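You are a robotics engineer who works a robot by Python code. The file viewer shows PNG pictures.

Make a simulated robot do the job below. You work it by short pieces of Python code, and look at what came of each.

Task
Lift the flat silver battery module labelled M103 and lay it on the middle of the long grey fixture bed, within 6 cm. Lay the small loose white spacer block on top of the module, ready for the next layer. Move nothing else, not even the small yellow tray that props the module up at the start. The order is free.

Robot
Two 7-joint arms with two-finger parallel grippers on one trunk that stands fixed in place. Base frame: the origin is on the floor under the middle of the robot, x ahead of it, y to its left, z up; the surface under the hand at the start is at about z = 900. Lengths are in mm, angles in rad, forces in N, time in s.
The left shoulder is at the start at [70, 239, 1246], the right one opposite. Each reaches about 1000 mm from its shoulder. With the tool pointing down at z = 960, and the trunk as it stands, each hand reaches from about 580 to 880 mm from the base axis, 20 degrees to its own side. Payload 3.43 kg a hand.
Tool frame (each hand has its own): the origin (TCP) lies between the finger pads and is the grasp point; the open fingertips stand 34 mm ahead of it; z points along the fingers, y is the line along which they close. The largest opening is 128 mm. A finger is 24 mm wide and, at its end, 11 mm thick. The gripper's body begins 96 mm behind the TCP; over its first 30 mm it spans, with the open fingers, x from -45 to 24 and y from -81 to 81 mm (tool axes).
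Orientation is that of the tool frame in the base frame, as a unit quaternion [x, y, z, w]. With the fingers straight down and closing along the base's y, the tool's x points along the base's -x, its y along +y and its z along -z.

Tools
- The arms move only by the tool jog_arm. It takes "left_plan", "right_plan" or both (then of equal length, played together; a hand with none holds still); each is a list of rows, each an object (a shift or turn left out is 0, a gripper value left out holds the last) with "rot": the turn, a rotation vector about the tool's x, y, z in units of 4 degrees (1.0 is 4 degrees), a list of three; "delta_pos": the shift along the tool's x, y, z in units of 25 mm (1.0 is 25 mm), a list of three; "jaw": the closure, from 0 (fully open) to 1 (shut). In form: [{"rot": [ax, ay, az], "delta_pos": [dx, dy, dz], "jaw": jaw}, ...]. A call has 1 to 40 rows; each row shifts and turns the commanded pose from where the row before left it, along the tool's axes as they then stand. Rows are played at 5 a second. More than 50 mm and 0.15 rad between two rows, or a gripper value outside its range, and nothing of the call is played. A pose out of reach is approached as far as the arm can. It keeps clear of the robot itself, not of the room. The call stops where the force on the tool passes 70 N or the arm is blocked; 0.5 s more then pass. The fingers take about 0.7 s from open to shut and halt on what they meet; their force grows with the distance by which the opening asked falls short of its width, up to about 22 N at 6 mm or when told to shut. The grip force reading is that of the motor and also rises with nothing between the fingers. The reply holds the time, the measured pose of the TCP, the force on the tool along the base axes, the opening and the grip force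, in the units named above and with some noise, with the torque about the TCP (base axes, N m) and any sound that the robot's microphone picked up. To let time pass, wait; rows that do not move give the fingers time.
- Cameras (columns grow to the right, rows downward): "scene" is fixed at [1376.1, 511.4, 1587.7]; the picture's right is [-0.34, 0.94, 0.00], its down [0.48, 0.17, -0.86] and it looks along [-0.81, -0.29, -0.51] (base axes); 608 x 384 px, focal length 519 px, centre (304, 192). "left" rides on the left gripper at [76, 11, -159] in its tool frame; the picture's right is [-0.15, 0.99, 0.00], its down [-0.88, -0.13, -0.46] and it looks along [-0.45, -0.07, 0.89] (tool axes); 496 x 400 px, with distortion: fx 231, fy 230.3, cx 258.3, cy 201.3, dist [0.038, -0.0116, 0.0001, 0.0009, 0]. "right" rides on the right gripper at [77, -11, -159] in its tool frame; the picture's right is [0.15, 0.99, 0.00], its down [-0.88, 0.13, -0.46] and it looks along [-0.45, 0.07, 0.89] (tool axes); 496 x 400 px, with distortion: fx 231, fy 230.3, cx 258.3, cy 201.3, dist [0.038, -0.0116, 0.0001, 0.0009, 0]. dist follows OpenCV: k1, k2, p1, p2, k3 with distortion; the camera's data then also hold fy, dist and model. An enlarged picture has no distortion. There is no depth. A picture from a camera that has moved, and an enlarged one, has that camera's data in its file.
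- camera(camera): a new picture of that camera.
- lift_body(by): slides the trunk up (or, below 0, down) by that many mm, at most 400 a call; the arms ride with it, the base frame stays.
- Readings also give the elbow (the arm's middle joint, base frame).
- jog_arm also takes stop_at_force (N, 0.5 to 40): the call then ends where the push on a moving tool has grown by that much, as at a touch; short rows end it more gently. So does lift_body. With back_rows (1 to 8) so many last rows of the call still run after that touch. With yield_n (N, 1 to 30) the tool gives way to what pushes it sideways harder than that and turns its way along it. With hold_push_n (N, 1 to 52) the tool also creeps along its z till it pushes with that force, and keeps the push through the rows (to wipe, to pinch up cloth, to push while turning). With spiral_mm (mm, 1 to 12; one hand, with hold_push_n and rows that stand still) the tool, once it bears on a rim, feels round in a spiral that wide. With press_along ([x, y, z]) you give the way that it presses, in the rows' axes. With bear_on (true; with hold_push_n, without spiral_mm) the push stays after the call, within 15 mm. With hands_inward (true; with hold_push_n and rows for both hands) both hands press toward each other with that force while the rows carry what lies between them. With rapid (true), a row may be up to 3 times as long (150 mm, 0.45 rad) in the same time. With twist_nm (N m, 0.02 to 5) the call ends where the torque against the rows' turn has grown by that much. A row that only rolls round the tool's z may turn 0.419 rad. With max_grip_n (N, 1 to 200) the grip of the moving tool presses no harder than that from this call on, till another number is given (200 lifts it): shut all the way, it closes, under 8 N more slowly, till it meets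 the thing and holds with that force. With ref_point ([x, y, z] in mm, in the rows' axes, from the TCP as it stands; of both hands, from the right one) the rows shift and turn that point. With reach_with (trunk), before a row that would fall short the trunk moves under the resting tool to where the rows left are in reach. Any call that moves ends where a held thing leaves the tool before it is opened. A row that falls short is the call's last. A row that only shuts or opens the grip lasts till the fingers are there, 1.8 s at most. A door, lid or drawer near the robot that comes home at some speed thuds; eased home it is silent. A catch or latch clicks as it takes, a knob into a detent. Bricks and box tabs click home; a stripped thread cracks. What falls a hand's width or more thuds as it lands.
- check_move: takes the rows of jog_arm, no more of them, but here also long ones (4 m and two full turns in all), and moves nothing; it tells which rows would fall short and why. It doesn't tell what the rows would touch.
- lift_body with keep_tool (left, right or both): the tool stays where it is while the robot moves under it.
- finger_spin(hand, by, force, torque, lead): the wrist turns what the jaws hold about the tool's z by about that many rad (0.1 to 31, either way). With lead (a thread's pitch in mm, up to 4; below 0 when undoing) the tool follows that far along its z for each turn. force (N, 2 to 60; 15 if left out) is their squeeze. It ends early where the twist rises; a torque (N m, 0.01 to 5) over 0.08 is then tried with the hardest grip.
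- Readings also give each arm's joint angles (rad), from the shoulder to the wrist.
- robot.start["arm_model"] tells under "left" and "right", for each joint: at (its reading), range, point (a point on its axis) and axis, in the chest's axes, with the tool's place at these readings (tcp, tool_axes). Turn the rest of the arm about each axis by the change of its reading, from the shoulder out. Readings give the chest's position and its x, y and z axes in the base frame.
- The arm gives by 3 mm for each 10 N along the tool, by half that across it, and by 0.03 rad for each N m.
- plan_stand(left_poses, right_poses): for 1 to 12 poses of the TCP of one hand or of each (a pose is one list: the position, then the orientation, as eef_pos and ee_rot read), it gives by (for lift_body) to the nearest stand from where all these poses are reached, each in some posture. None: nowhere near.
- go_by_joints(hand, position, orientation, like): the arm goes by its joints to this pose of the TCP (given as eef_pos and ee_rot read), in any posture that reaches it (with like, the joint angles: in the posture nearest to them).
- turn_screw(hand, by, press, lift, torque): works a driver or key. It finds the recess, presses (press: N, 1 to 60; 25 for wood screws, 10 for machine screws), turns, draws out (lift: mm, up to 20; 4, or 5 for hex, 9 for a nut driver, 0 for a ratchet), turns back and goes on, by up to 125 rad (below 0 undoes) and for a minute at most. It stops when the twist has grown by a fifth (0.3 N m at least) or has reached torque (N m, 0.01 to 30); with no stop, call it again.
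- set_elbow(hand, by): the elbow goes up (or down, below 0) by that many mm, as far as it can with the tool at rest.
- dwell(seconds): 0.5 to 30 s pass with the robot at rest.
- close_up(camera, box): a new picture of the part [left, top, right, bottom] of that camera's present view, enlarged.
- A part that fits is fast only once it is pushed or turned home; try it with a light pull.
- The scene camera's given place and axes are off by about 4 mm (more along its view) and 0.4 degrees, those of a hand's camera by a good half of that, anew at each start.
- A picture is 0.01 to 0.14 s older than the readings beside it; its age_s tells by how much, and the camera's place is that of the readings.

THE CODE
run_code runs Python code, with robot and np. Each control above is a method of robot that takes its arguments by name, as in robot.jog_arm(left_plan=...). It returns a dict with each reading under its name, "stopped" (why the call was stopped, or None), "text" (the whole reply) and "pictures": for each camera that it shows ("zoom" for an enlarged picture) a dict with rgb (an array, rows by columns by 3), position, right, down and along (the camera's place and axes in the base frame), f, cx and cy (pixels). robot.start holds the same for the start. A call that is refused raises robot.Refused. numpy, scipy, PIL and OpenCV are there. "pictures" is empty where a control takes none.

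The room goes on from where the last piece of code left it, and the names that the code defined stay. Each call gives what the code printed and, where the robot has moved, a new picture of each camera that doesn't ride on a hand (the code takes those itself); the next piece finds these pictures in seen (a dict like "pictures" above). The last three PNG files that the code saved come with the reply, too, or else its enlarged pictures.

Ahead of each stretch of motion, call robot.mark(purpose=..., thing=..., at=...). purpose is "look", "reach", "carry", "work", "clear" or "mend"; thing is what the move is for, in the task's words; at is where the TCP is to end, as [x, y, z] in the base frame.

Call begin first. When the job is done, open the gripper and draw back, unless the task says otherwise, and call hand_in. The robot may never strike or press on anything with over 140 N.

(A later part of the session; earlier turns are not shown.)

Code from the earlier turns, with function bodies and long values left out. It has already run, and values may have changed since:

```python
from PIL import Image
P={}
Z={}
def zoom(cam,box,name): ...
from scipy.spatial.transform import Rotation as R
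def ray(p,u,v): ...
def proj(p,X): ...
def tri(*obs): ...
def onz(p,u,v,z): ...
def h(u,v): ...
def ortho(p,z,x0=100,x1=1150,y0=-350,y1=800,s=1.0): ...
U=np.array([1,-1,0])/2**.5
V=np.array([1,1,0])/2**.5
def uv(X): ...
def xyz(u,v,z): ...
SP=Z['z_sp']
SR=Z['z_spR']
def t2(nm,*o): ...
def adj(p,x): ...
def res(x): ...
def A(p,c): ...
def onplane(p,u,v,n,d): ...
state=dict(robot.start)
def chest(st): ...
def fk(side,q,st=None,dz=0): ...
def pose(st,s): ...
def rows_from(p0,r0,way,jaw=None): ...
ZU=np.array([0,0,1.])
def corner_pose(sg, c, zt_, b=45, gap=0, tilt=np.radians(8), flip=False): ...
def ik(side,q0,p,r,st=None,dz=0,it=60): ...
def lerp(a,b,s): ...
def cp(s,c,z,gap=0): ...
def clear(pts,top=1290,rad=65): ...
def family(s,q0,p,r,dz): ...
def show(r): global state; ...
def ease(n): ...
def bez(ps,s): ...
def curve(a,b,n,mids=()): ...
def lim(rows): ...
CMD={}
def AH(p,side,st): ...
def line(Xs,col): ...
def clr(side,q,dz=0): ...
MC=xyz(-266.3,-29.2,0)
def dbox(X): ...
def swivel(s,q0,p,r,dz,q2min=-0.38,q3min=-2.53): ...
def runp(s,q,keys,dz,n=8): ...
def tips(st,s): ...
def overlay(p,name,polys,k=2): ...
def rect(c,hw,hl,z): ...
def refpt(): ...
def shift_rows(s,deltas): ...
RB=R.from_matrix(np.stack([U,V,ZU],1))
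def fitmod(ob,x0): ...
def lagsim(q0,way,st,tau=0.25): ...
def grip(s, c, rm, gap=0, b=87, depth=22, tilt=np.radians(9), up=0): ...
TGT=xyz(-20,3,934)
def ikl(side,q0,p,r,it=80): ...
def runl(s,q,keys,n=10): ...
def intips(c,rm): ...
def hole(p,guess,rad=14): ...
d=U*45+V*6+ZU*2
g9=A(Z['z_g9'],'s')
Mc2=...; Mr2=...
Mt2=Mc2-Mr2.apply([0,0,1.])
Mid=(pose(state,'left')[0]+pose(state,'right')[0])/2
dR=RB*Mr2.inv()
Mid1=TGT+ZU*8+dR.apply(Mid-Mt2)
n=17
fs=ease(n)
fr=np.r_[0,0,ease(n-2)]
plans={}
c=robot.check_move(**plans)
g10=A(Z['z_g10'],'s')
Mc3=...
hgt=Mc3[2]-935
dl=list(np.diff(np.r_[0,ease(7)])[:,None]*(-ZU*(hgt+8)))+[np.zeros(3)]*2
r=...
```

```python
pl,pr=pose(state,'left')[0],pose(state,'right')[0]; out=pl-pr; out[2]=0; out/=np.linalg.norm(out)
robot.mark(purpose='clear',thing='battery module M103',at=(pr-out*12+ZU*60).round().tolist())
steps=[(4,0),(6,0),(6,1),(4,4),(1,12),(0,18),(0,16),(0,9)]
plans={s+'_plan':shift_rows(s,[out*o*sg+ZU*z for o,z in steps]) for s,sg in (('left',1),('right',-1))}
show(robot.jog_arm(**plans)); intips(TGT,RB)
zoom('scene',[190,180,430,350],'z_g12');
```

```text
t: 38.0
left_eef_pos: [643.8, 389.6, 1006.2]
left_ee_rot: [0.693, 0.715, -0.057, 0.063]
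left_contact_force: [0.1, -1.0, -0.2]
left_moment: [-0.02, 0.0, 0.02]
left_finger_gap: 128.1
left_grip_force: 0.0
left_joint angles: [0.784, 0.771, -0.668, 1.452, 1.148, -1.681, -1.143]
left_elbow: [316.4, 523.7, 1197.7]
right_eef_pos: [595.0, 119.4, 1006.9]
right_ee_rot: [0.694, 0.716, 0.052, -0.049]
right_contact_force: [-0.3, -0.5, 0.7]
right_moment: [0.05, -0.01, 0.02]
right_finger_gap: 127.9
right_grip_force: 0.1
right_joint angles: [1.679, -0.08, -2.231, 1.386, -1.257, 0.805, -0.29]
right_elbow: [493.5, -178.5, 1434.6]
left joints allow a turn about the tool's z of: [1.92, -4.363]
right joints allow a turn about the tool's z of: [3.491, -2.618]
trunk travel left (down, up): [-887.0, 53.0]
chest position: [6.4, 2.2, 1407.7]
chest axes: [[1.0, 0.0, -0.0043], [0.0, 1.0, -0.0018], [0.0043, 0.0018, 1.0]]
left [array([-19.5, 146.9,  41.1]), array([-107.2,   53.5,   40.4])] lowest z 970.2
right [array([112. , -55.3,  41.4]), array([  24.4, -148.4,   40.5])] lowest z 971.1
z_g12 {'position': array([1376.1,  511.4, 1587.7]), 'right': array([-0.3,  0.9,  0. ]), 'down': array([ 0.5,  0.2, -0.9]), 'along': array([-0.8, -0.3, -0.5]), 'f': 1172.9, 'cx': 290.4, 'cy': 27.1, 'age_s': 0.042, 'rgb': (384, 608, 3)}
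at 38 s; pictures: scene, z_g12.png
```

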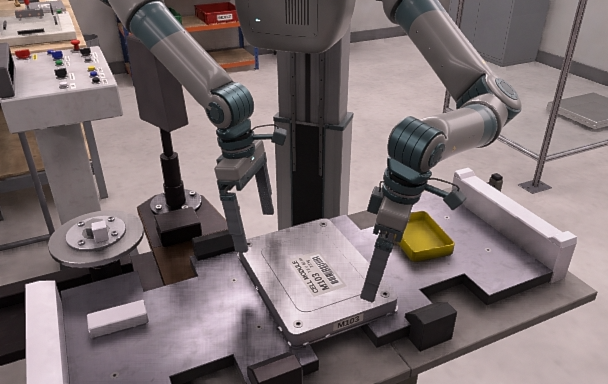

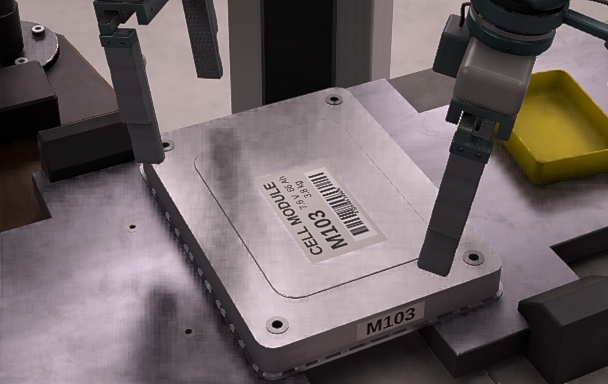

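```python
g12=A(Z['z_g12'],'s')
hs=[onz(g12,*q,935) for q in [(167,145),(334.5,99),(473.5,258),(276.5,324)]]; MF=np.mean(hs,0); print([uv(x) for x in hs],uv(MF),MF)
spA=A(SP,'s');srA=A(SR,'r')
cs=[tri((spA,*a),(srA,*b))[0] for a,b in [((265,168),(146,217)),((439,124),(295,122)),((449,164),(337,177)),((269,213),(187,268))]]
SC=np.mean(cs,0); su=(cs[0]+cs[3]-cs[1]-cs[2]); su[2]=0; su/=np.linalg.norm(su); print(SC,uv(SC),np.degrees(np.arctan2(su[1],su[0])))
TILT=np.radians(35)
def sp_pose(c,ax,ztip,back=0):
    z=ax*np.sin(TILT)-ZU*np.cos(TILT); x=-ax*np.cos(TILT)-ZU*np.sin(TILT)
    tip=c*[1,1,0]+ZU*ztip+ax*4
    return tip-(34+back)*z,R.from_matrix(np.stack([x,np.cross(z,x),z],1))
n=16
aL=pose(state,'left'); bL=sp_pose(SC,su,910,60); wL=curve(aL,bL,n,[aL[0]+[20,-60,45],bL[0]+[-50,60,70]])
aR=pose(state,'right'); bR=(np.array([650,-120,1185.]),aR[1]); wR=curve(aR,bR,11,[aR[0]+[10,-50,120]]); wR+=[wR[-1]]*(n-11)
qL=np.array(state['left_joint angles']);qR=np.array(state['right_joint angles'])
def body(s,q):
    t,r,pts,axs=fk(s,q); f=np.linspace(0,1,8)[:,None]
    sph=[(x,52) for a,b in ((pts[2],pts[3]),(pts[3],pts[5]),(pts[5],t-r.apply([0,0,150]))) for x in a+f*(b-a)]
    sph+=[(t+r.apply([0,y,-120]),35) for y in (-60,0,60)]+[(t+r.apply([85,0,-170]),30)]+[(t+r.apply([0,y,z]),15) for y in (-70,70) for z in (-60,-20,25)]
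    return sph
def gapb(a,b): return min(np.linalg.norm(x-y)-r1-r2 for x,r1 in a for y,r2 in b)
for (pl_,rl_),(pr_,rr_) in zip(wL+[sp_pose(SC,su,910)],wR+[wR[-1]]):
    qL,eL=ikl('left',qL,pl_,rl_);qR,eR=ikl('right',qR,pr_,rr_)
    print(pl_,fk('left',qL)[2][3],round(eL,3),round(eR,3),'hands gap',round(gapb(body('left',qL),body('right',qR))),'box',clr('right',qR),clr('left',qL),'box/hand',round(min(dbox(x)[0]-r_ for x,r_ in body('right',qR)[16:])))
print(np.round(qL,2).tolist(),np.round(qR,2).tolist())
plans={'left_plan':rows_from(*aL,wL,jaw=np.linspace(0,.42,n)),'right_plan':rows_from(*aR,wR,jaw=0)}; print(lim(plans['left_plan']),lim(plans['right_plan']))
ext={'left_plan':plans['left_plan']+rows_from(*bL,[sp_pose(SC,su,910)]),'right_plan':plans['right_plan']+rows_from(*bR,[bR])}
print(robot.check_move(**ext)['text'])
```

```text
[array([  68.8, -120.4,  935. ]), array([-105.1, -121.1,  935. ]), array([-103.8,  130.1,  935. ]), array([ 71.2, 128.5, 935. ])] [-17.2   4.3 935. ] [621.3 255.3 935. ]
[846.6 -36.8 921.8] [348.6 -43.  921.8] -47.234464514164664
[ 645.1  385.7 1008.9] [ 319.7  520.2 1197.5] 0.0 0.0 hands gap 162 box 81 479 box/hand 211
[ 649.2  373.9 1015.2] [ 323.9  515.7 1196.6] 0.0 0.0 hands gap 163 box 90 477 box/hand 204
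[ 656.   354.5 1022.3] [ 330.8  507.4 1194.2] 0.0 0.0 hands gap 167 box 100 474 box/hand 192
[ 665.4  328.7 1028.9] [ 339.9  495.  1190.2] 0.0 0.0 hands gap 174 box 110 469 box/hand 175
[ 676.8  297.9 1034.1] [ 350.5  478.6 1185. ] 0.0 0.0 hands gap 184 box 120 463 box/hand 150
[ 689.9  263.2 1037.8] [ 361.8  458.6 1179. ] 0.0 0.0 hands gap 195 box 130 456 box/hand 125
[ 704.4  226.2 1039.7] [ 373.2  435.5 1172.7] 0.0 0.0 hands gap 204 box 140 442 box/hand 105
[ 719.7  188.  1039.6] [ 383.8  409.9 1166.8] 0.0 0.0 hands gap 210 box 151 416 box/hand 93
[ 735.5  150.2 1037.4] [ 393.3  382.8 1161.5] 0.0 0.0 hands gap 211 box 161 391 box/hand 89
[ 751.3  113.9 1033. ] [ 401.2  355.  1157.4] 0.0 0.0 hands gap 193 box 170 368 box/hand 90
[ 766.6   80.6 1026.6] [ 407.4  327.9 1154.6] 0.0 0.0 hands gap 165 box 173 346 box/hand 91
[ 780.9   51.7 1018.2] [ 411.9  302.6 1153.1] 0.0 0.0 hands gap 135 box 173 327 box/hand 91
[ 793.5   28.5 1008.3] [ 415.2  280.7 1152.9] 0.0 0.0 hands gap 114 box 173 311 box/hand 91
[803.7  12.1 998.2] [ 417.2  263.6 1153.5] 0.0 0.0 hands gap 101 box 173 300 box/hand 91
[810.3   2.8 990.2] [ 418.3  252.8 1154.2] 0.0 0.0 hands gap 96 box 173 293 box/hand 91
[812.7  -0.1 987. ] [ 418.7  249.  1154.5] 0.0 0.0 hands gap 95 box 173 290 box/hand 91
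[836.  -25.4 937.9] [ 433.2  198.  1179.2] 0.0 0.0 hands gap 111 box 173 259 box/hand 91
[0.95, -0.05, -0.65, 0.66, 0.77, -0.96, -0.49] [1.96, 0.44, -2.16, 1.6, -1.11, 1.05, -0.67]
(np.float64(41.1), np.float64(0.078)) (np.float64(42.6), np.float64(0.0))
every row is in reach
at 38 s; pictures: scene
```

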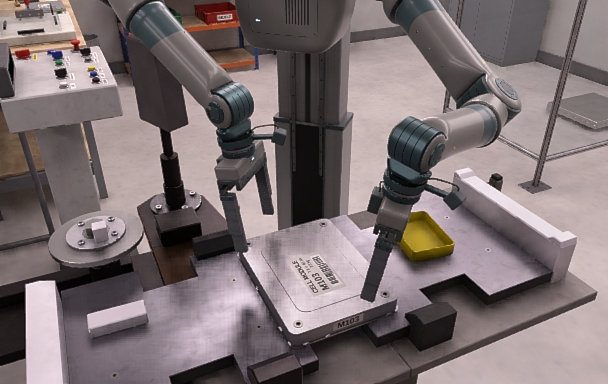

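```python
robot.mark(purpose='reach',thing='white spacer block',at=sp_pose(SC,su,910)[0].round().tolist())
show(robot.jog_arm(**plans)); CMD['left']=bL; CMD['right']=bR; print(bL[0])
zoom('scene',[40,210,240,370],'z_s1')
zoom('left',[160,90,370,260],'z_sL1')
sv=np.cross(ZU,su)
def spbox(c,ax,z): return [c*[1,1,0]+ax*a*50+np.cross(ZU,ax)*b*19.5+ZU*z for a,b in ((1,1),(1,-1),(-1,-1),(-1,1),(1,1))]
polys=[(t,(0,255,0)) for t in tips(state,'left')]+[(spbox(SC,su,922),(255,255,0)),(spbox(SC,su,899),(0,255,255))]
overlay(A(Z['z_s1'],'s'),'ov1',polys); overlay(AH(Z['z_sL1'],'left',state),'ov2',polys)
```

```text
t: 42.3
left_eef_pos: [812.6, -0.1, 987.8]
left_ee_rot: [0.383, 0.873, -0.123, 0.275]
left_contact_force: [-0.1, 0.1, 0.1]
left_moment: [0.02, -0.02, 0.02]
left_finger_gap: 74.0
left_grip_force: 0.1
left_joint angles: [0.881, 0.082, -0.66, 1.066, 0.735, -1.182, -0.316]
left_elbow: [415.0, 254.1, 1146.5]
right_eef_pos: [647.6, -119.6, 1185.8]
right_ee_rot: [0.694, 0.716, 0.052, -0.049]
right_contact_force: [-0.2, 0.5, -0.1]
right_moment: [0.01, 0.0, 0.03]
right_finger_gap: 127.9
right_grip_force: 0.0
right_joint angles: [1.976, 0.45, -2.149, 1.62, -1.115, 1.065, -0.649]
right_elbow: [440.3, -401.9, 1540.5]
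left joints allow a turn about the tool's z of: [2.967, -3.142]
right joints allow a turn about the tool's z of: [3.84, -2.443]
trunk travel left (down, up): [-880.0, 60.0]
chest position: [6.6, -0.4, 1399.4]
chest axes: [[1.0, 0.0, -0.0049], [0.0, 1.0, 0.0004], [0.0049, -0.0004, 1.0]]
[812.7  -0.1 987. ]
z_s1 {'position': array([1376.1,  511.4, 1587.7]), 'right': array([-0.3,  0.9,  0. ]), 'down': array([ 0.5,  0.2, -0.9]), 'along': array([-0.8, -0.3, -0.5]), 'f': 1246.2, 'cx': 697.6, 'cy': -43.2, 'age_s': 0.047, 'rgb': (384, 608, 3)}
z_sL1 {'position': array([ 715.9,  120.2, 1075.4]), 'right': array([0.8, 0.6, 0.1]), 'down': array([ 0.2, -0.4,  0.9]), 'along': array([ 0.5, -0.7, -0.5]), 'f': 537.6, 'cx': 233.0, 'cy': 257.6, 'age_s': 0.021, 'rgb': (394, 496, 3)}
at 42 s; pictures: scene, z_sL1.png, ov1.png, ov2.png
```

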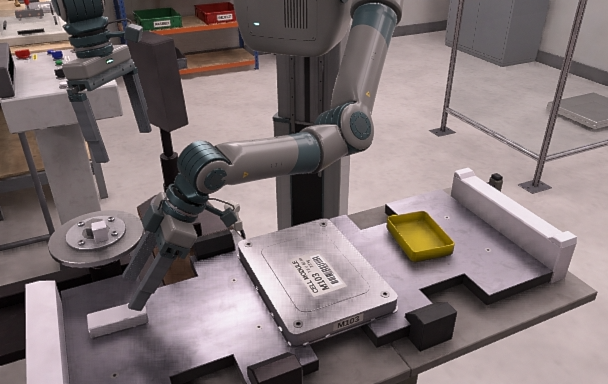

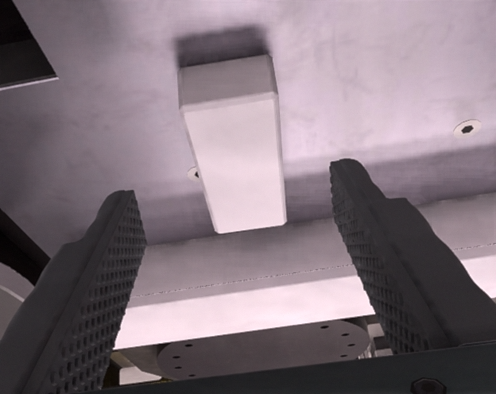

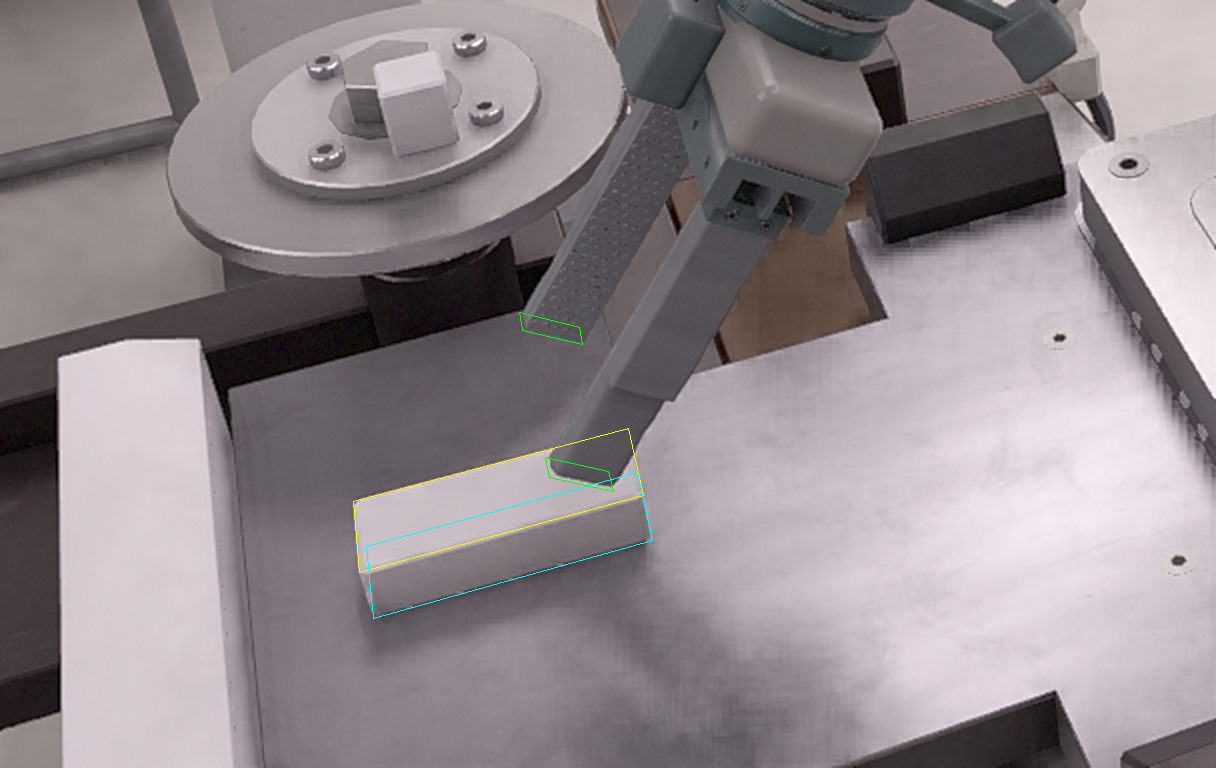

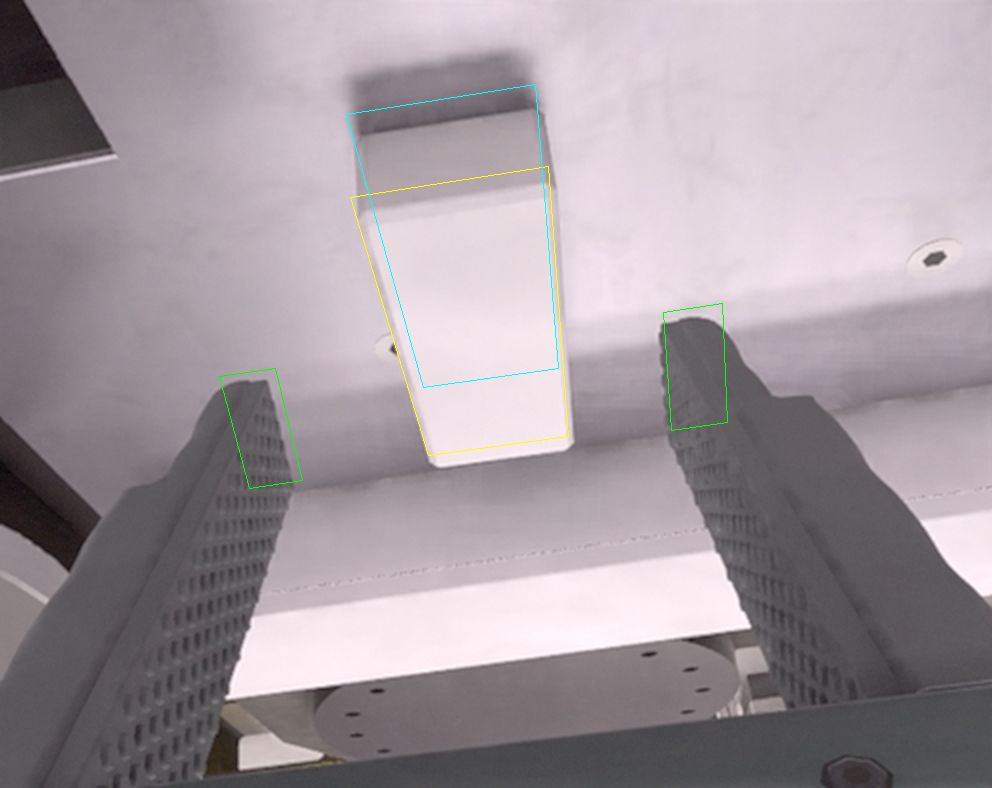

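```python
zoom('scene',[65,212,130,256],'z_cube')
P['right13']=robot.camera(camera='right')['pictures']['right']
Image.fromarray(P['right13']['rgb']).resize((992,800),Image.LANCZOS).save('right13.png')
c=proj(P['right13'],[700,-165,1000])[0]; print(c)
zoom('right',[int(c[0]-45),int(c[1]-36),int(c[0]+45),int(c[1]+36)],'z_cubeR');
```

```text
z_cube {'position': array([1376.1,  511.4, 1587.7]), 'right': array([-0.3,  0.9,  0. ]), 'down': array([ 0.5,  0.2, -0.9]), 'along': array([-0.8, -0.3, -0.5]), 'f': 4531.7, 'cx': 2106.2, 'cy': -174.5, 'age_s': 0.047, 'rgb': (384, 608, 3)}
[280.8 192.9]
z_cubeR {'position': array([ 636.3,  -66.5, 1354.3]), 'right': array([1. , 0.2, 0. ]), 'down': array([ 0.2, -0.9,  0.3]), 'along': array([ 0.1, -0.3, -0.9]), 'f': 1261.9, 'cx': 130.2, 'cy': 247.8, 'age_s': 0.052, 'rgb': (394, 496, 3)}
at 42 s; pictures: z_cube.png, right13.png, z_cubeR.png
```

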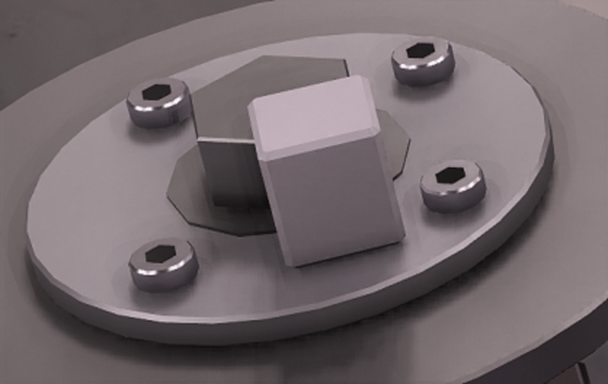

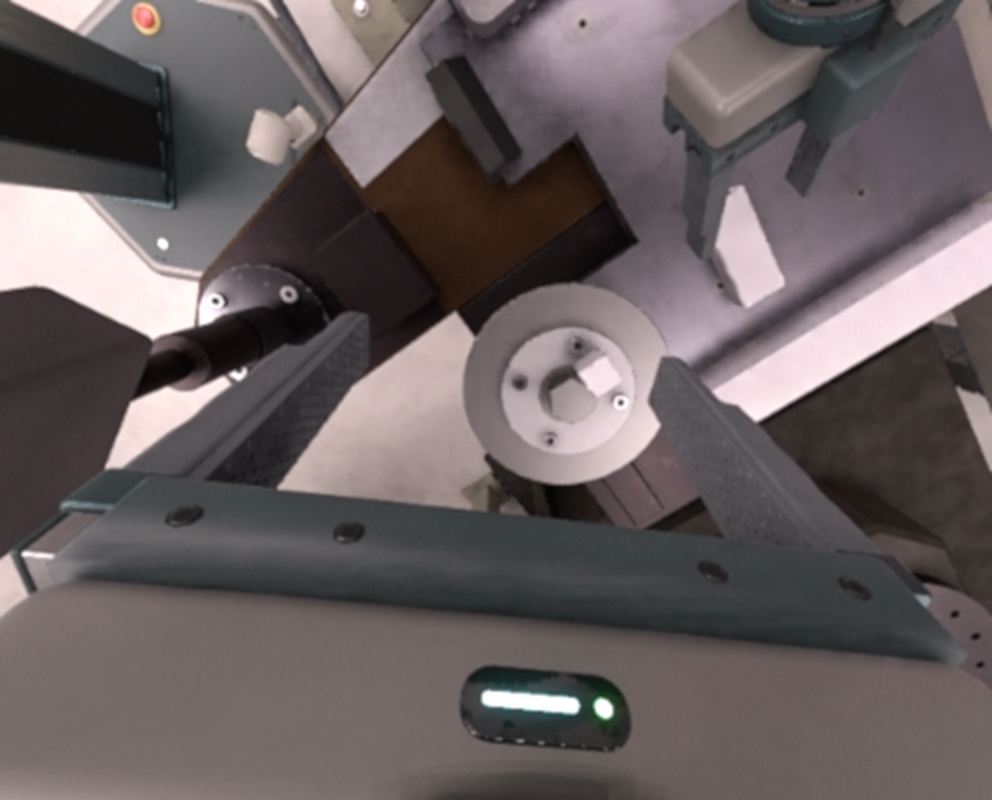

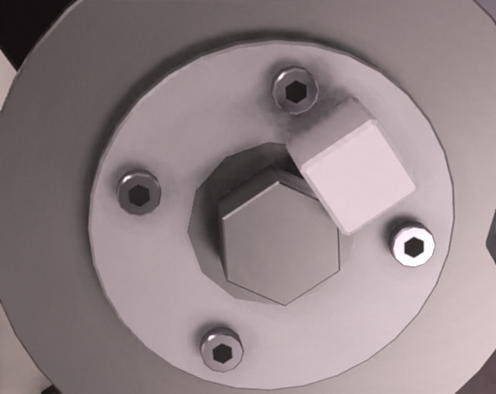

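```python
SC2=SC+su*2+sv*0.7
a=CMD['left']; b=sp_pose(SC2,su,910); 
rows=rows_from(*a,[lerp(a,b,f) for f in ease(5)],jaw=[.42,.44,.47,.52,.55])+[{'delta_pos':[0,0,0],'rot':[0,0,0],'jaw':.55},{'delta_pos':[0,0,0],'rot':[0,0,0],'jaw':1.0}]
show(robot.jog_arm(left_plan=rows)); CMD['left']=b; print(b[0],'lowest',min(t[:,2].min() for t in tips(state,'left')))
zoom('scene',[40,230,220,370],'z_s2')
zoom('left',[160,90,370,260],'z_sL2');
```

```text
t: 44.7
left_eef_pos: [837.4, -28.0, 939.5]
left_ee_rot: [0.384, 0.873, -0.119, 0.276]
left_contact_force: [-0.4, -1.0, 1.3]
left_mean force: [-0.15, -0.31, 0.77]
left_moment: [0.0, -0.04, -0.04]
left_finger_gap: 39.5
left_grip_force: 21.9
left_joint angles: [0.939, -0.035, -0.66, 0.726, 0.752, -0.995, -0.459]
left_elbow: [430.9, 203.5, 1167.4]
right_eef_pos: [647.4, -120.1, 1185.8]
right_ee_rot: [0.694, 0.716, 0.052, -0.049]
right_contact_force: [0.4, 0.4, 0.7]
right_mean force: [-0.36, 0.15, -0.01]
right_moment: [-0.01, -0.02, 0.0]
right_finger_gap: 127.9
right_grip_force: 0.1
right_joint angles: [1.976, 0.45, -2.149, 1.62, -1.115, 1.065, -0.649]
right_elbow: [440.3, -401.9, 1540.5]
left joints allow a turn about the tool's z of: [2.618, -3.84]
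trunk travel left (down, up): [-880.0, 60.0]
chest position: [6.4, -1.3, 1398.5]
chest axes: [[1.0, -0.0001, -0.0047], [0.0001, 1.0, 0.0008], [0.0047, -0.0008, 1.0]]
[837.9 -26.4 937.9] lowest 904.6344269853048
z_s2 {'position': array([1376.1,  511.4, 1587.7]), 'right': array([-0.3,  0.9,  0. ]), 'down': array([ 0.5,  0.2, -0.9]), 'along': array([-0.8, -0.3, -0.5]), 'f': 1424.2, 'cx': 781.3, 'cy': -104.2, 'age_s': 0.026, 'rgb': (384, 608, 3)}
z_sL2 {'position': array([ 740.7,   93.5, 1026. ]), 'right': array([0.8, 0.6, 0.1]), 'down': array([ 0.2, -0.4,  0.9]), 'along': array([ 0.5, -0.7, -0.5]), 'f': 537.6, 'cx': 233.0, 'cy': 257.6, 'age_s': 0.033, 'rgb': (394, 496, 3)}
at 45 s; pictures: scene, z_s2.png, z_sL2.png
```

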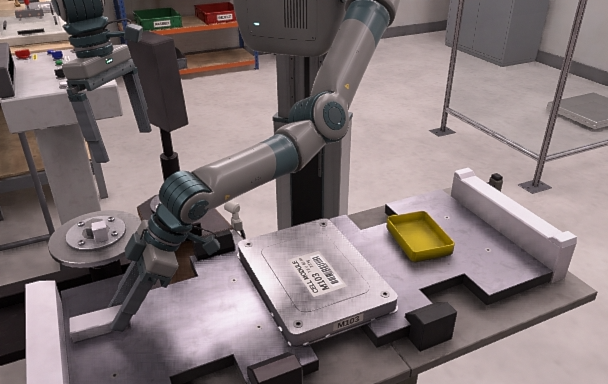

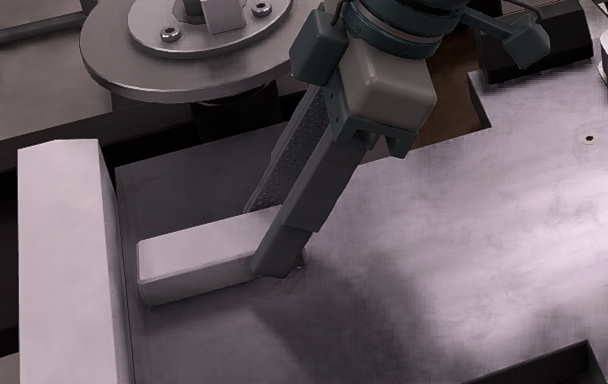

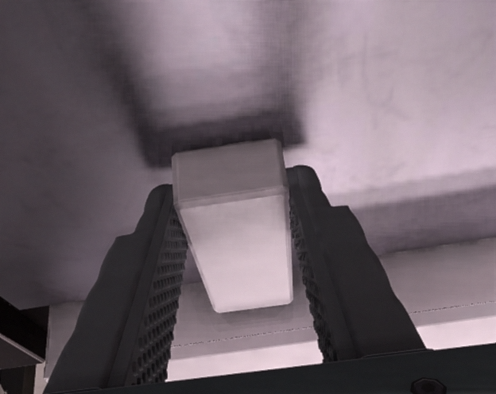

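```python
s2=A(Z['z_s2'],'s'); sL=AH(Z['z_sL2'],'left',state)
for q in [(137,241),(139,283),(250,255),(275,206)]: print(uv(onz(s2,*q,922)))
print('bottom',uv(onz(s2,146,305,899)),uv(onz(s2,250,279,899)))
print('hand cam top',[uv(onz(sL,*q,922)) for q in [(174,205),(288,187),(216,312),(293,302)]],'bottom',[uv(onz(sL,*q,899)) for q in [(172,154),(279,138)]])
t2('far a',(s2,137,241),(sL,216,312));t2('far b',(s2,139,283),(sL,293,302))
for t in tips(state,'left'): print([uv(x) for x in t[:2]])
zoom('scene',[60,285,160,355],'z_s3')
c=proj(P['right13'],[860,-55,915])[0]
zoom('right',[int(c[0]-50),int(c[1]-45),int(c[0]+50),int(c[1]+35)],'z_sR3');
```

```text
[427.  -68.7 922. ]
[428.6 -29.3 922. ]
[362.6 -24.6 922. ]
[341.5 -64.  922. ]
bottom [429.2 -33.3 899. ] [366.4 -28.2 899. ]
hand cam top [array([333.7, -63.6, 922. ]), array([334.4, -23.7, 922. ]), array([434.2, -68.2, 922. ]), array([435.8, -28.7, 922. ])] bottom [array([334.3, -63.6, 899. ]), array([336., -24., 899.])]
far a [ 885.2 -108.9  924.5] uv [426.9 -66.7 924.5] [0.6 0.6]
far b [913.7 -82.8 924.2] uv [428.6 -28.1 924.2] [0.9 0.9]
[array([366. , -24.7, 918.6]), array([346.4, -23.8, 904.8])]
[array([364.3, -64.2, 918.4]), array([344.7, -63.3, 904.7])]
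z_s3 {'position': array([1376.1,  511.4, 1587.7]), 'right': array([-0.3,  0.9,  0. ]), 'down': array([ 0.5,  0.2, -0.9]), 'along': array([-0.8, -0.3, -0.5]), 'f': 2848.5, 'cx': 1368.2, 'cy': -510.2, 'age_s': 0.026, 'rgb': (384, 608, 3)}
z_sR3 {'position': array([ 635.3,  -68.2, 1353.8]), 'right': array([1. , 0.2, 0. ]), 'down': array([ 0.2, -0.9,  0.3]), 'along': array([ 0.1, -0.3, -0.9]), 'f': 1144.8, 'cx': -306.7, 'cy': 537.4, 'age_s': 0.031, 'rgb': (394, 496, 3)}
at 45 s; pictures: z_s3.png, z_sR3.png
```

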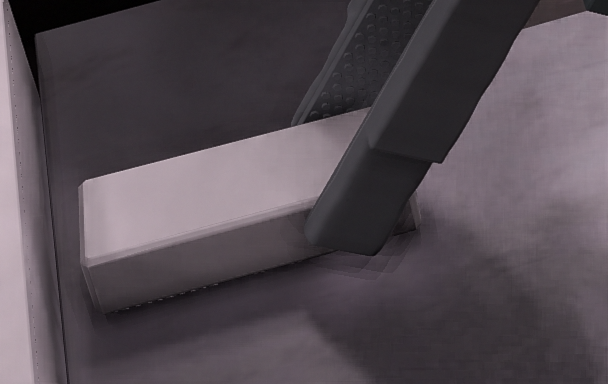

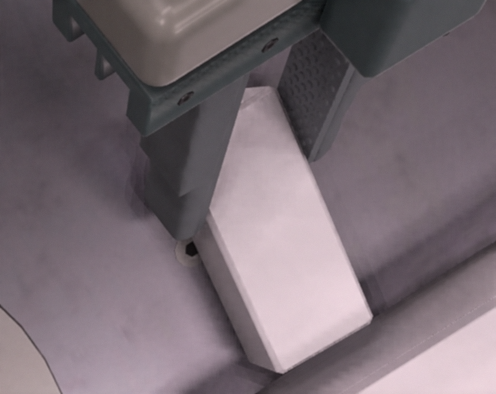

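```python
SCn=xyz(380,-46.5,922.5); Lp=pose(state,'left'); rel=Lp[1].inv().apply(SCn-Lp[0]); errL=Lp[0]-CMD['left'][0]
dRy=R.from_rotvec(ZU*np.radians(2.4)); rT=dRy*CMD['left'][1]
pT=MF*[1,1,0]+ZU*(934+23.5)-(dRy*Lp[1]).apply(rel); print(pT)
robot.mark(purpose='carry',thing='white spacer block',at=pT.round().tolist())
a=CMD['left']; b=(a[0]-U*22+ZU*55,a[1])
show(robot.jog_arm(left_plan=rows_from(*a,curve(a,b,7,[a[0]+ZU*30]),jaw=1))); CMD['left']=b
zoom('scene',[40,210,220,350],'z_s4')
zoom('left',[160,90,370,260],'z_sL4');
```

```text
[591.  287.5 974.5]
t: 46.5
left_eef_pos: [820.6, -11.0, 993.6]
left_ee_rot: [0.383, 0.873, -0.121, 0.276]
left_contact_force: [-0.3, -0.2, -1.9]
left_moment: [0.06, 0.05, -0.02]
left_finger_gap: 39.5
left_grip_force: 21.8
left_joint angles: [0.906, 0.052, -0.656, 1.014, 0.726, -1.171, -0.326]
left_elbow: [423.0, 240.4, 1154.1]
right_eef_pos: [648.1, -119.7, 1185.5]
right_ee_rot: [0.694, 0.716, 0.052, -0.049]
right_contact_force: [-0.1, -0.7, -0.3]
right_moment: [0.01, -0.02, 0.03]
right_finger_gap: 127.9
right_grip_force: 0.0
right_joint angles: [1.974, 0.45, -2.149, 1.618, -1.115, 1.065, -0.651]
right_elbow: [443.8, -401.1, 1537.2]
left joints allow a turn about the tool's z of: [2.793, -3.142]
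trunk travel left (down, up): [-880.0, 60.0]
chest position: [6.9, -0.9, 1398.5]
chest axes: [[1.0, 0.0, -0.0051], [0.0, 1.0, 0.0005], [0.0051, -0.0005, 1.0]]
z_s4 {'position': array([1376.1,  511.4, 1587.7]), 'right': array([-0.3,  0.9,  0. ]), 'down': array([ 0.5,  0.2, -0.9]), 'along': array([-0.8, -0.3, -0.5]), 'f': 1424.2, 'cx': 781.3, 'cy': -49.4, 'age_s': 0.035, 'rgb': (384, 608, 3)}
z_sL4 {'position': array([ 724.6,  108.8, 1079.9]), 'right': array([0.8, 0.6, 0.1]), 'down': array([ 0.2, -0.4,  0.9]), 'along': array([ 0.5, -0.7, -0.5]), 'f': 537.6, 'cx': 233.0, 'cy': 257.6, 'age_s': 0.041, 'rgb': (394, 496, 3)}
at 47 s; pictures: scene, z_s4.png, z_sL4.png
```

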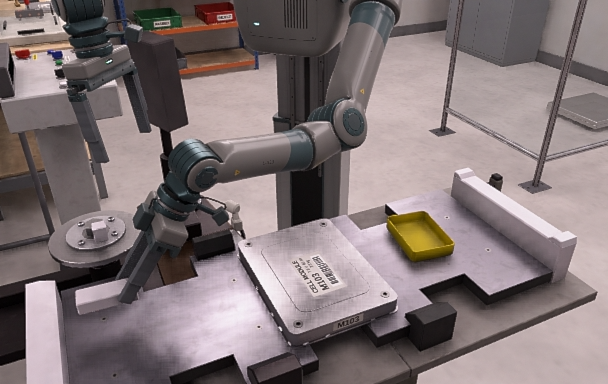

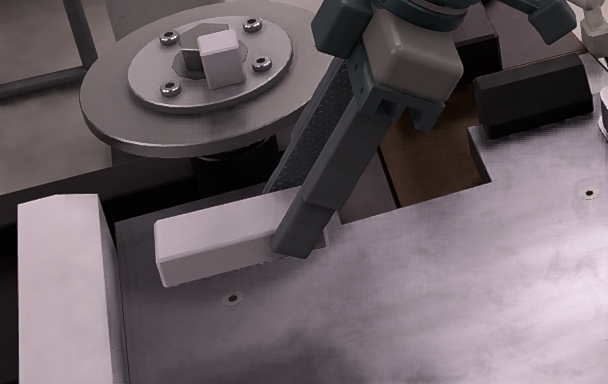

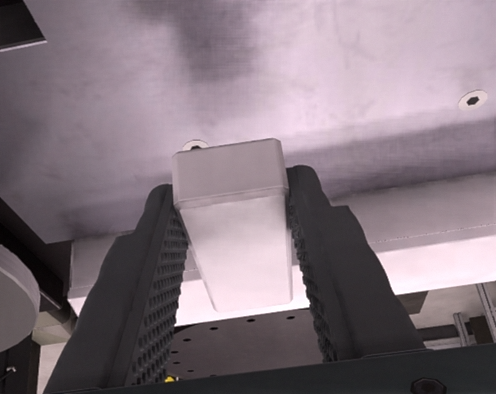

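```python
a=CMD['left']; b=(pT+ZU*14,rT); w=curve(a,b,20,[a[0]-U*60+ZU*25,b[0]+U*40+ZU*35])
q=np.array(state['left_joint angles']); els=[]
for p_,r_ in w+[(pT,rT)]:
    q,e=ikl('left',q,p_,r_); els.append(fk('left',q)[2][3])
print(np.array(els)[::4],np.round(q,2).tolist(),e)
rows=rows_from(*a,w,jaw=1); print(lim(rows)); c=robot.check_move(left_plan=rows); print(c['text'])
if 'every row is in reach' in c['text'] and min(e_[2] for e_ in els)>1060:
    show(robot.jog_arm(left_plan=rows)); CMD['left']=b; print(b[0])
    zoom('scene',[220,190,420,350],'z_s5')
    zoom('left',[160,90,370,260],'z_sL5');
```

```text
[[ 426.7  239.6 1156.3]
 [ 401.6  290.7 1128.6]
 [ 349.7  372.5 1100.7]
 [ 280.   454.5 1092.9]
 [ 215.9  509.5 1100.4]
 [ 192.9  517.9 1098. ]] [0.29, 0.74, -0.35, 1.9, 1.0, -1.26, -0.29] 4.6229835987220103e-07
(np.float64(28.6), np.float64(0.003))
every row is in reach
t: 51.7
left_eef_pos: [590.5, 285.9, 988.6]
left_ee_rot: [0.365, 0.882, -0.116, 0.276]
left_contact_force: [0.3, -0.5, -1.3]
left_moment: [0.1, 0.06, -0.02]
left_finger_gap: 39.5
left_grip_force: 22.0
left_joint angles: [0.307, 0.759, -0.354, 1.939, 1.007, -1.285, -0.255]
left_elbow: [196.4, 526.3, 1105.8]
right_eef_pos: [648.7, -119.0, 1184.8]
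right_ee_rot: [0.694, 0.716, 0.052, -0.049]
right_contact_force: [-0.7, 0.5, 0.6]
right_moment: [-0.03, 0.0, 0.01]
right_finger_gap: 127.9
right_grip_force: 0.0
right_joint angles: [1.972, 0.449, -2.147, 1.613, -1.114, 1.066, -0.654]
right_elbow: [443.8, -401.1, 1537.2]
left joints allow a turn about the tool's z of: [2.967, -4.014]
trunk travel left (down, up): [-880.0, 60.0]
chest position: [5.5, 1.8, 1398.4]
chest axes: [[1.0, 0.0, -0.004], [0.0, 1.0, -0.0008], [0.004, 0.0008, 1.0]]
[591.  287.5 988.5]
z_s5 {'position': array([1376.1,  511.4, 1587.7]), 'right': array([-0.3,  0.9,  0. ]), 'down': array([ 0.5,  0.2, -0.9]), 'along': array([-0.8, -0.3, -0.5]), 'f': 1246.2, 'cx': 265.6, 'cy': 4.8, 'age_s': 0.027, 'rgb': (384, 608, 3)}
z_sL5 {'position': array([ 490.2,  403.8, 1076.2]), 'right': array([0.8, 0.6, 0.1]), 'down': array([ 0.2, -0.4,  0.9]), 'along': array([ 0.6, -0.7, -0.5]), 'f': 537.6, 'cx': 233.0, 'cy': 257.6, 'age_s': 0.034, 'rgb': (394, 496, 3)}
at 52 s; pictures: scene, z_s5.png, z_sL5.png
```

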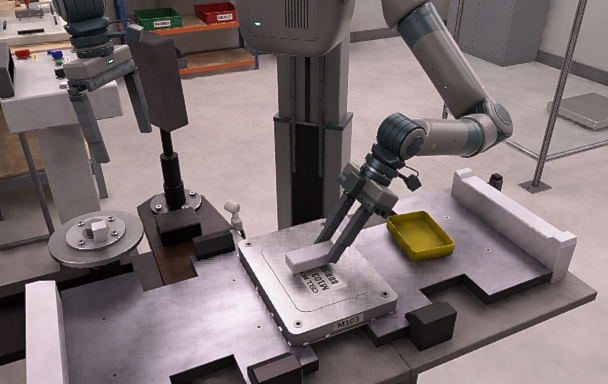

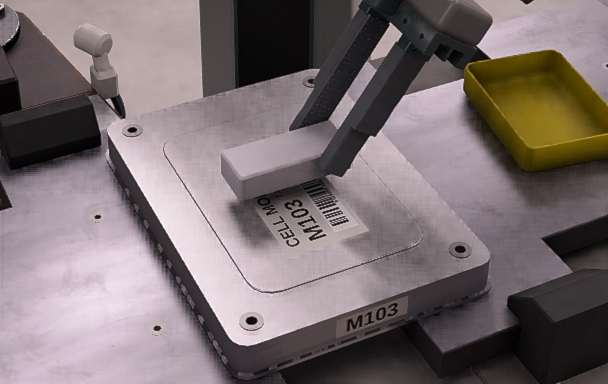

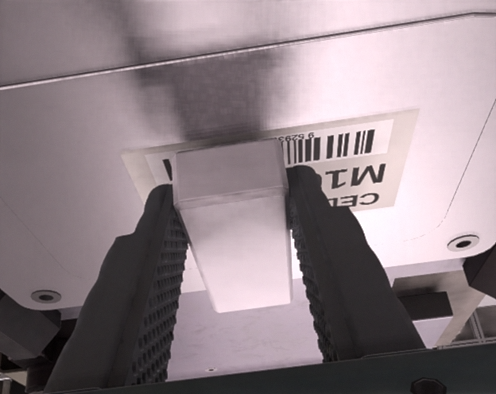

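```python
rows=[{'delta_pos':(rT.inv().apply(-ZU*d)/25).tolist(),'rot':[0,0,0],'jaw':1} for d in (4,4,3,2,2,1.5,1.5)]
show(robot.jog_arm(left_plan=rows,stop_at_force=3)); print(state['stopped'])
zoom('scene',[270,225,380,300],'z_s6');
```

```text
t: 54.0
left_eef_pos: [590.8, 287.8, 972.9]
left_ee_rot: [0.366, 0.881, -0.116, 0.276]
left_contact_force: [-0.4, -0.7, -1.6]
left_moment: [0.01, -0.02, 0.01]
left_finger_gap: 39.5
left_grip_force: 22.0
left_joint angles: [0.293, 0.75, -0.363, 1.911, 0.998, -1.253, -0.278]
left_elbow: [190.8, 523.5, 1099.7]
right_eef_pos: [648.8, -118.9, 1184.7]
right_ee_rot: [0.694, 0.716, 0.052, -0.049]
right_contact_force: [0.0, 0.0, -0.3]
right_moment: [0.02, -0.01, -0.01]
right_finger_gap: 127.9
right_grip_force: 0.0
right_joint angles: [1.972, 0.449, -2.147, 1.613, -1.114, 1.066, -0.654]
right_elbow: [439.0, -403.3, 1536.2]
left joints allow a turn about the tool's z of: [2.967, -4.189]
trunk travel left (down, up): [-879.0, 61.0]
chest position: [5.6, 1.9, 1398.3]
chest axes: [[1.0, 0.0, -0.004], [0.0, 1.0, -0.0008], [0.004, 0.0008, 1.0]]
stopped in row 7 (left hand): the force on the tool changed by as much as was asked; the commanded pose now lies on the row's line, as far along as the tool got
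stopped in row 7 (left hand): the force on the tool changed by as much as was asked; the commanded pose now lies on the row's line, as far along as the tool got
z_s6 {'position': array([1376.1,  511.4, 1587.7]), 'right': array([-0.3,  0.9,  0. ]), 'down': array([ 0.5,  0.2, -0.9]), 'along': array([-0.8, -0.3, -0.5]), 'f': 2658.6, 'cx': 196.5, 'cy': -169.0, 'age_s': 0.041, 'rgb': (384, 608, 3)}
at 54 s; pictures: scene, z_s6.png
```

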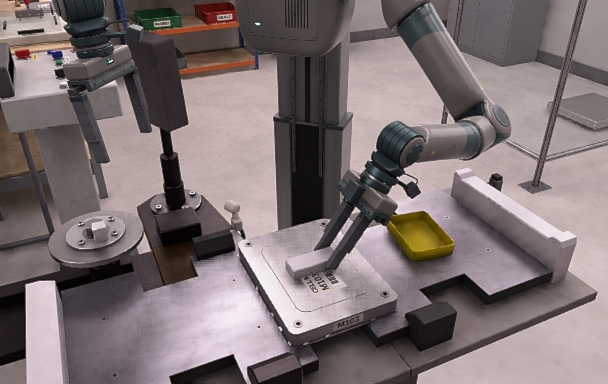

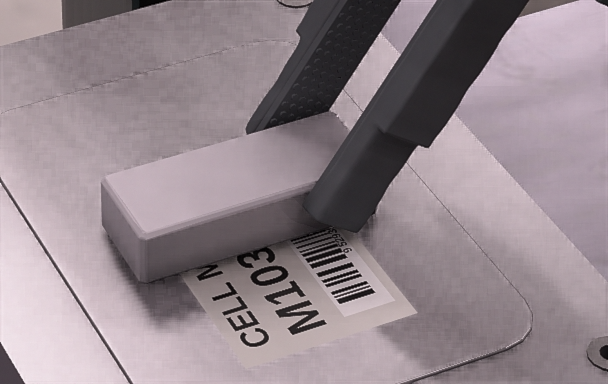

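```python
a=(pose(state,'left')[0],rT); b=(a[0]-U*70+ZU*150,rT)
robot.mark(purpose='clear',thing='white spacer block',at=b[0].round().tolist())
r=robot.jog_arm(left_plan=[{'delta_pos':[0,0,0],'rot':[0,0,0],'jaw':0.45}]); print(r['left_finger_gap'],r['left_contact_force'])
if r['left_finger_gap']>60:
    show(robot.jog_arm(left_plan=rows_from(*a,curve(a,b,9,[a[0]-U*20+ZU*70]),jaw=[.3,.15]+[0]*7)))
zoom('scene',[220,190,480,355],'z_fin')
zoom('scene',[270,225,380,300],'z_fin2')
P['leftF']=robot.camera(camera='left')['pictures']['left']
Image.fromarray(P['leftF']['rgb']).resize((992,800),Image.LANCZOS).save('leftF.png')
```

```text
70.5 [0.0, -1.1, 0.0]
t: 56.8
left_eef_pos: [540.7, 338.2, 1123.6]
left_ee_rot: [0.366, 0.88, -0.115, 0.279]
left_contact_force: [-0.6, -0.2, 0.2]
left_moment: [-0.03, 0.0, 0.01]
left_finger_gap: 128.1
left_grip_force: 0.0
left_joint angles: [0.319, 0.986, -0.166, 2.166, 1.265, -1.419, -0.126]
left_elbow: [174.1, 593.4, 1182.2]
right_eef_pos: [648.7, -118.8, 1184.8]
right_ee_rot: [0.694, 0.716, 0.052, -0.049]
right_contact_force: [-0.1, 0.1, 0.1]
right_moment: [0.03, 0.01, 0.01]
right_finger_gap: 127.9
right_grip_force: 0.0
right_joint angles: [1.97, 0.449, -2.147, 1.611, -1.114, 1.066, -0.654]
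right_elbow: [442.1, -402.3, 1537.3]
left joints allow a turn about the tool's z of: [2.967, -3.316]
trunk travel left (down, up): [-879.0, 61.0]
chest position: [5.1, 2.1, 1398.6]
chest axes: [[1.0, 0.0, -0.0038], [0.0, 1.0, -0.001], [0.0038, 0.001, 1.0]]
z_fin {'position': array([1376.1,  511.4, 1587.7]), 'right': array([-0.3,  0.9,  0. ]), 'down': array([ 0.5,  0.2, -0.9]), 'along': array([-0.8, -0.3, -0.5]), 'f': 1208.5, 'cx': 196.9, 'cy': 4.7, 'age_s': 0.052, 'rgb': (384, 608, 3)}
z_fin2 {'position': array([1376.1,  511.4, 1587.7]), 'right': array([-0.3,  0.9,  0. ]), 'down': array([ 0.5,  0.2, -0.9]), 'along': array([-0.8, -0.3, -0.5]), 'f': 2658.6, 'cx': 196.5, 'cy': -169.0, 'age_s': 0.052, 'rgb': (384, 608, 3)}
at 57 s; pictures: scene, z_fin.png, z_fin2.png, leftF.png
```

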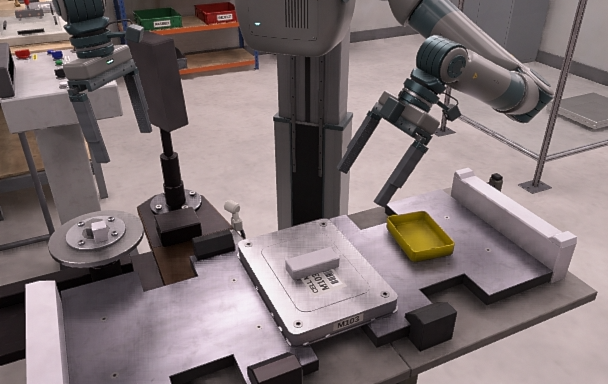

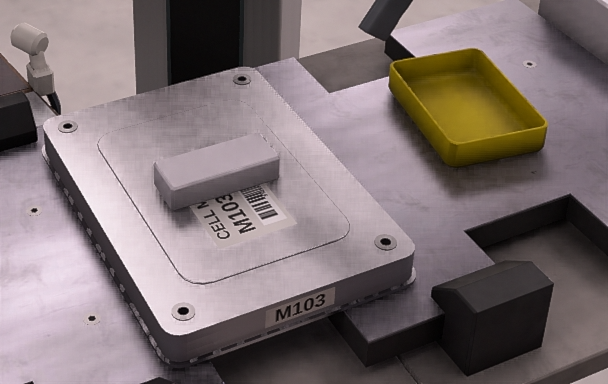

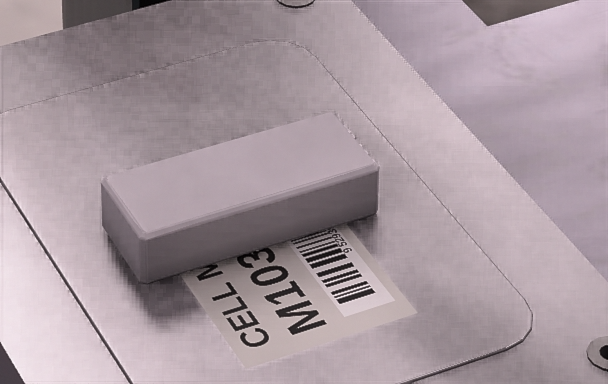

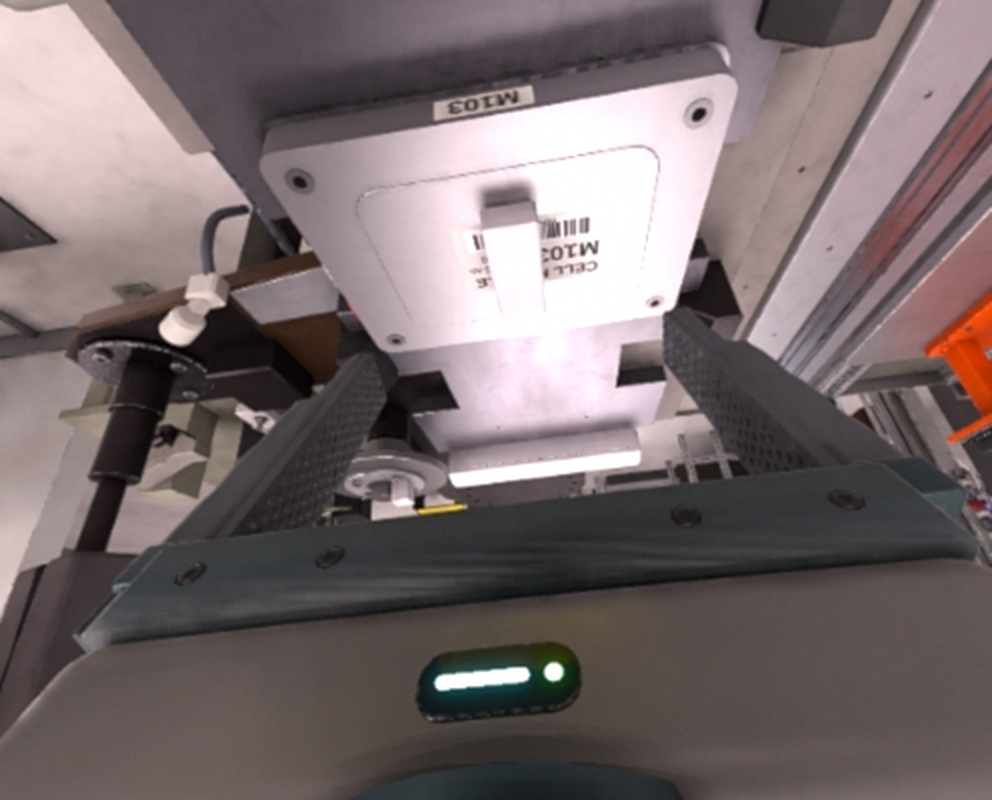

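```python
f=A(Z['z_fin'],'s'); f2=A(Z['z_fin2'],'s')
m=np.mean([onz(f,*q,935) for q in [(67,126),(242,78),(386,242),(183,311)]],0); bedc=xyz((-476+440)/2,2.8,935)
print('module',m,'off bed middle',np.linalg.norm(m-bedc).round(1))
sp=np.mean([onz(f2,*q,958) for q in [(102,179),(333,111),(379,166),(143,239)]],0); print('spacer',sp,'off module centre',np.linalg.norm((sp-m)[:2]).round(1))
tr=[uv(onz(f,*q,929)) for q in [(386,62),(482,46),(550,126),(452,146)]]; print('tray',tr,np.mean(tr,0),'yaw',np.degrees(np.arctan2(*(np.array(tr[3])-tr[0])[:2])).round(1),'module start centre',uv(MC))
```

```text
module [621.1 254.7 935. ] off bed middle 1.3
spacer [622.9 256.  958. ] off module centre 2.3
tray [array([-249.2,  -94.5,  929. ]), array([-351.5,  -77.9,  929. ]), array([-326.3,   57.2,  929. ]), array([-229. ,   43.7,  929. ])] [-289.   -17.9  929. ] yaw 8.3 module start centre [-266.3  -29.2    0. ]
at 57 s; pictures: none, as the robot has not moved
```

Request:
hand_in()

```text
Handed in.
```

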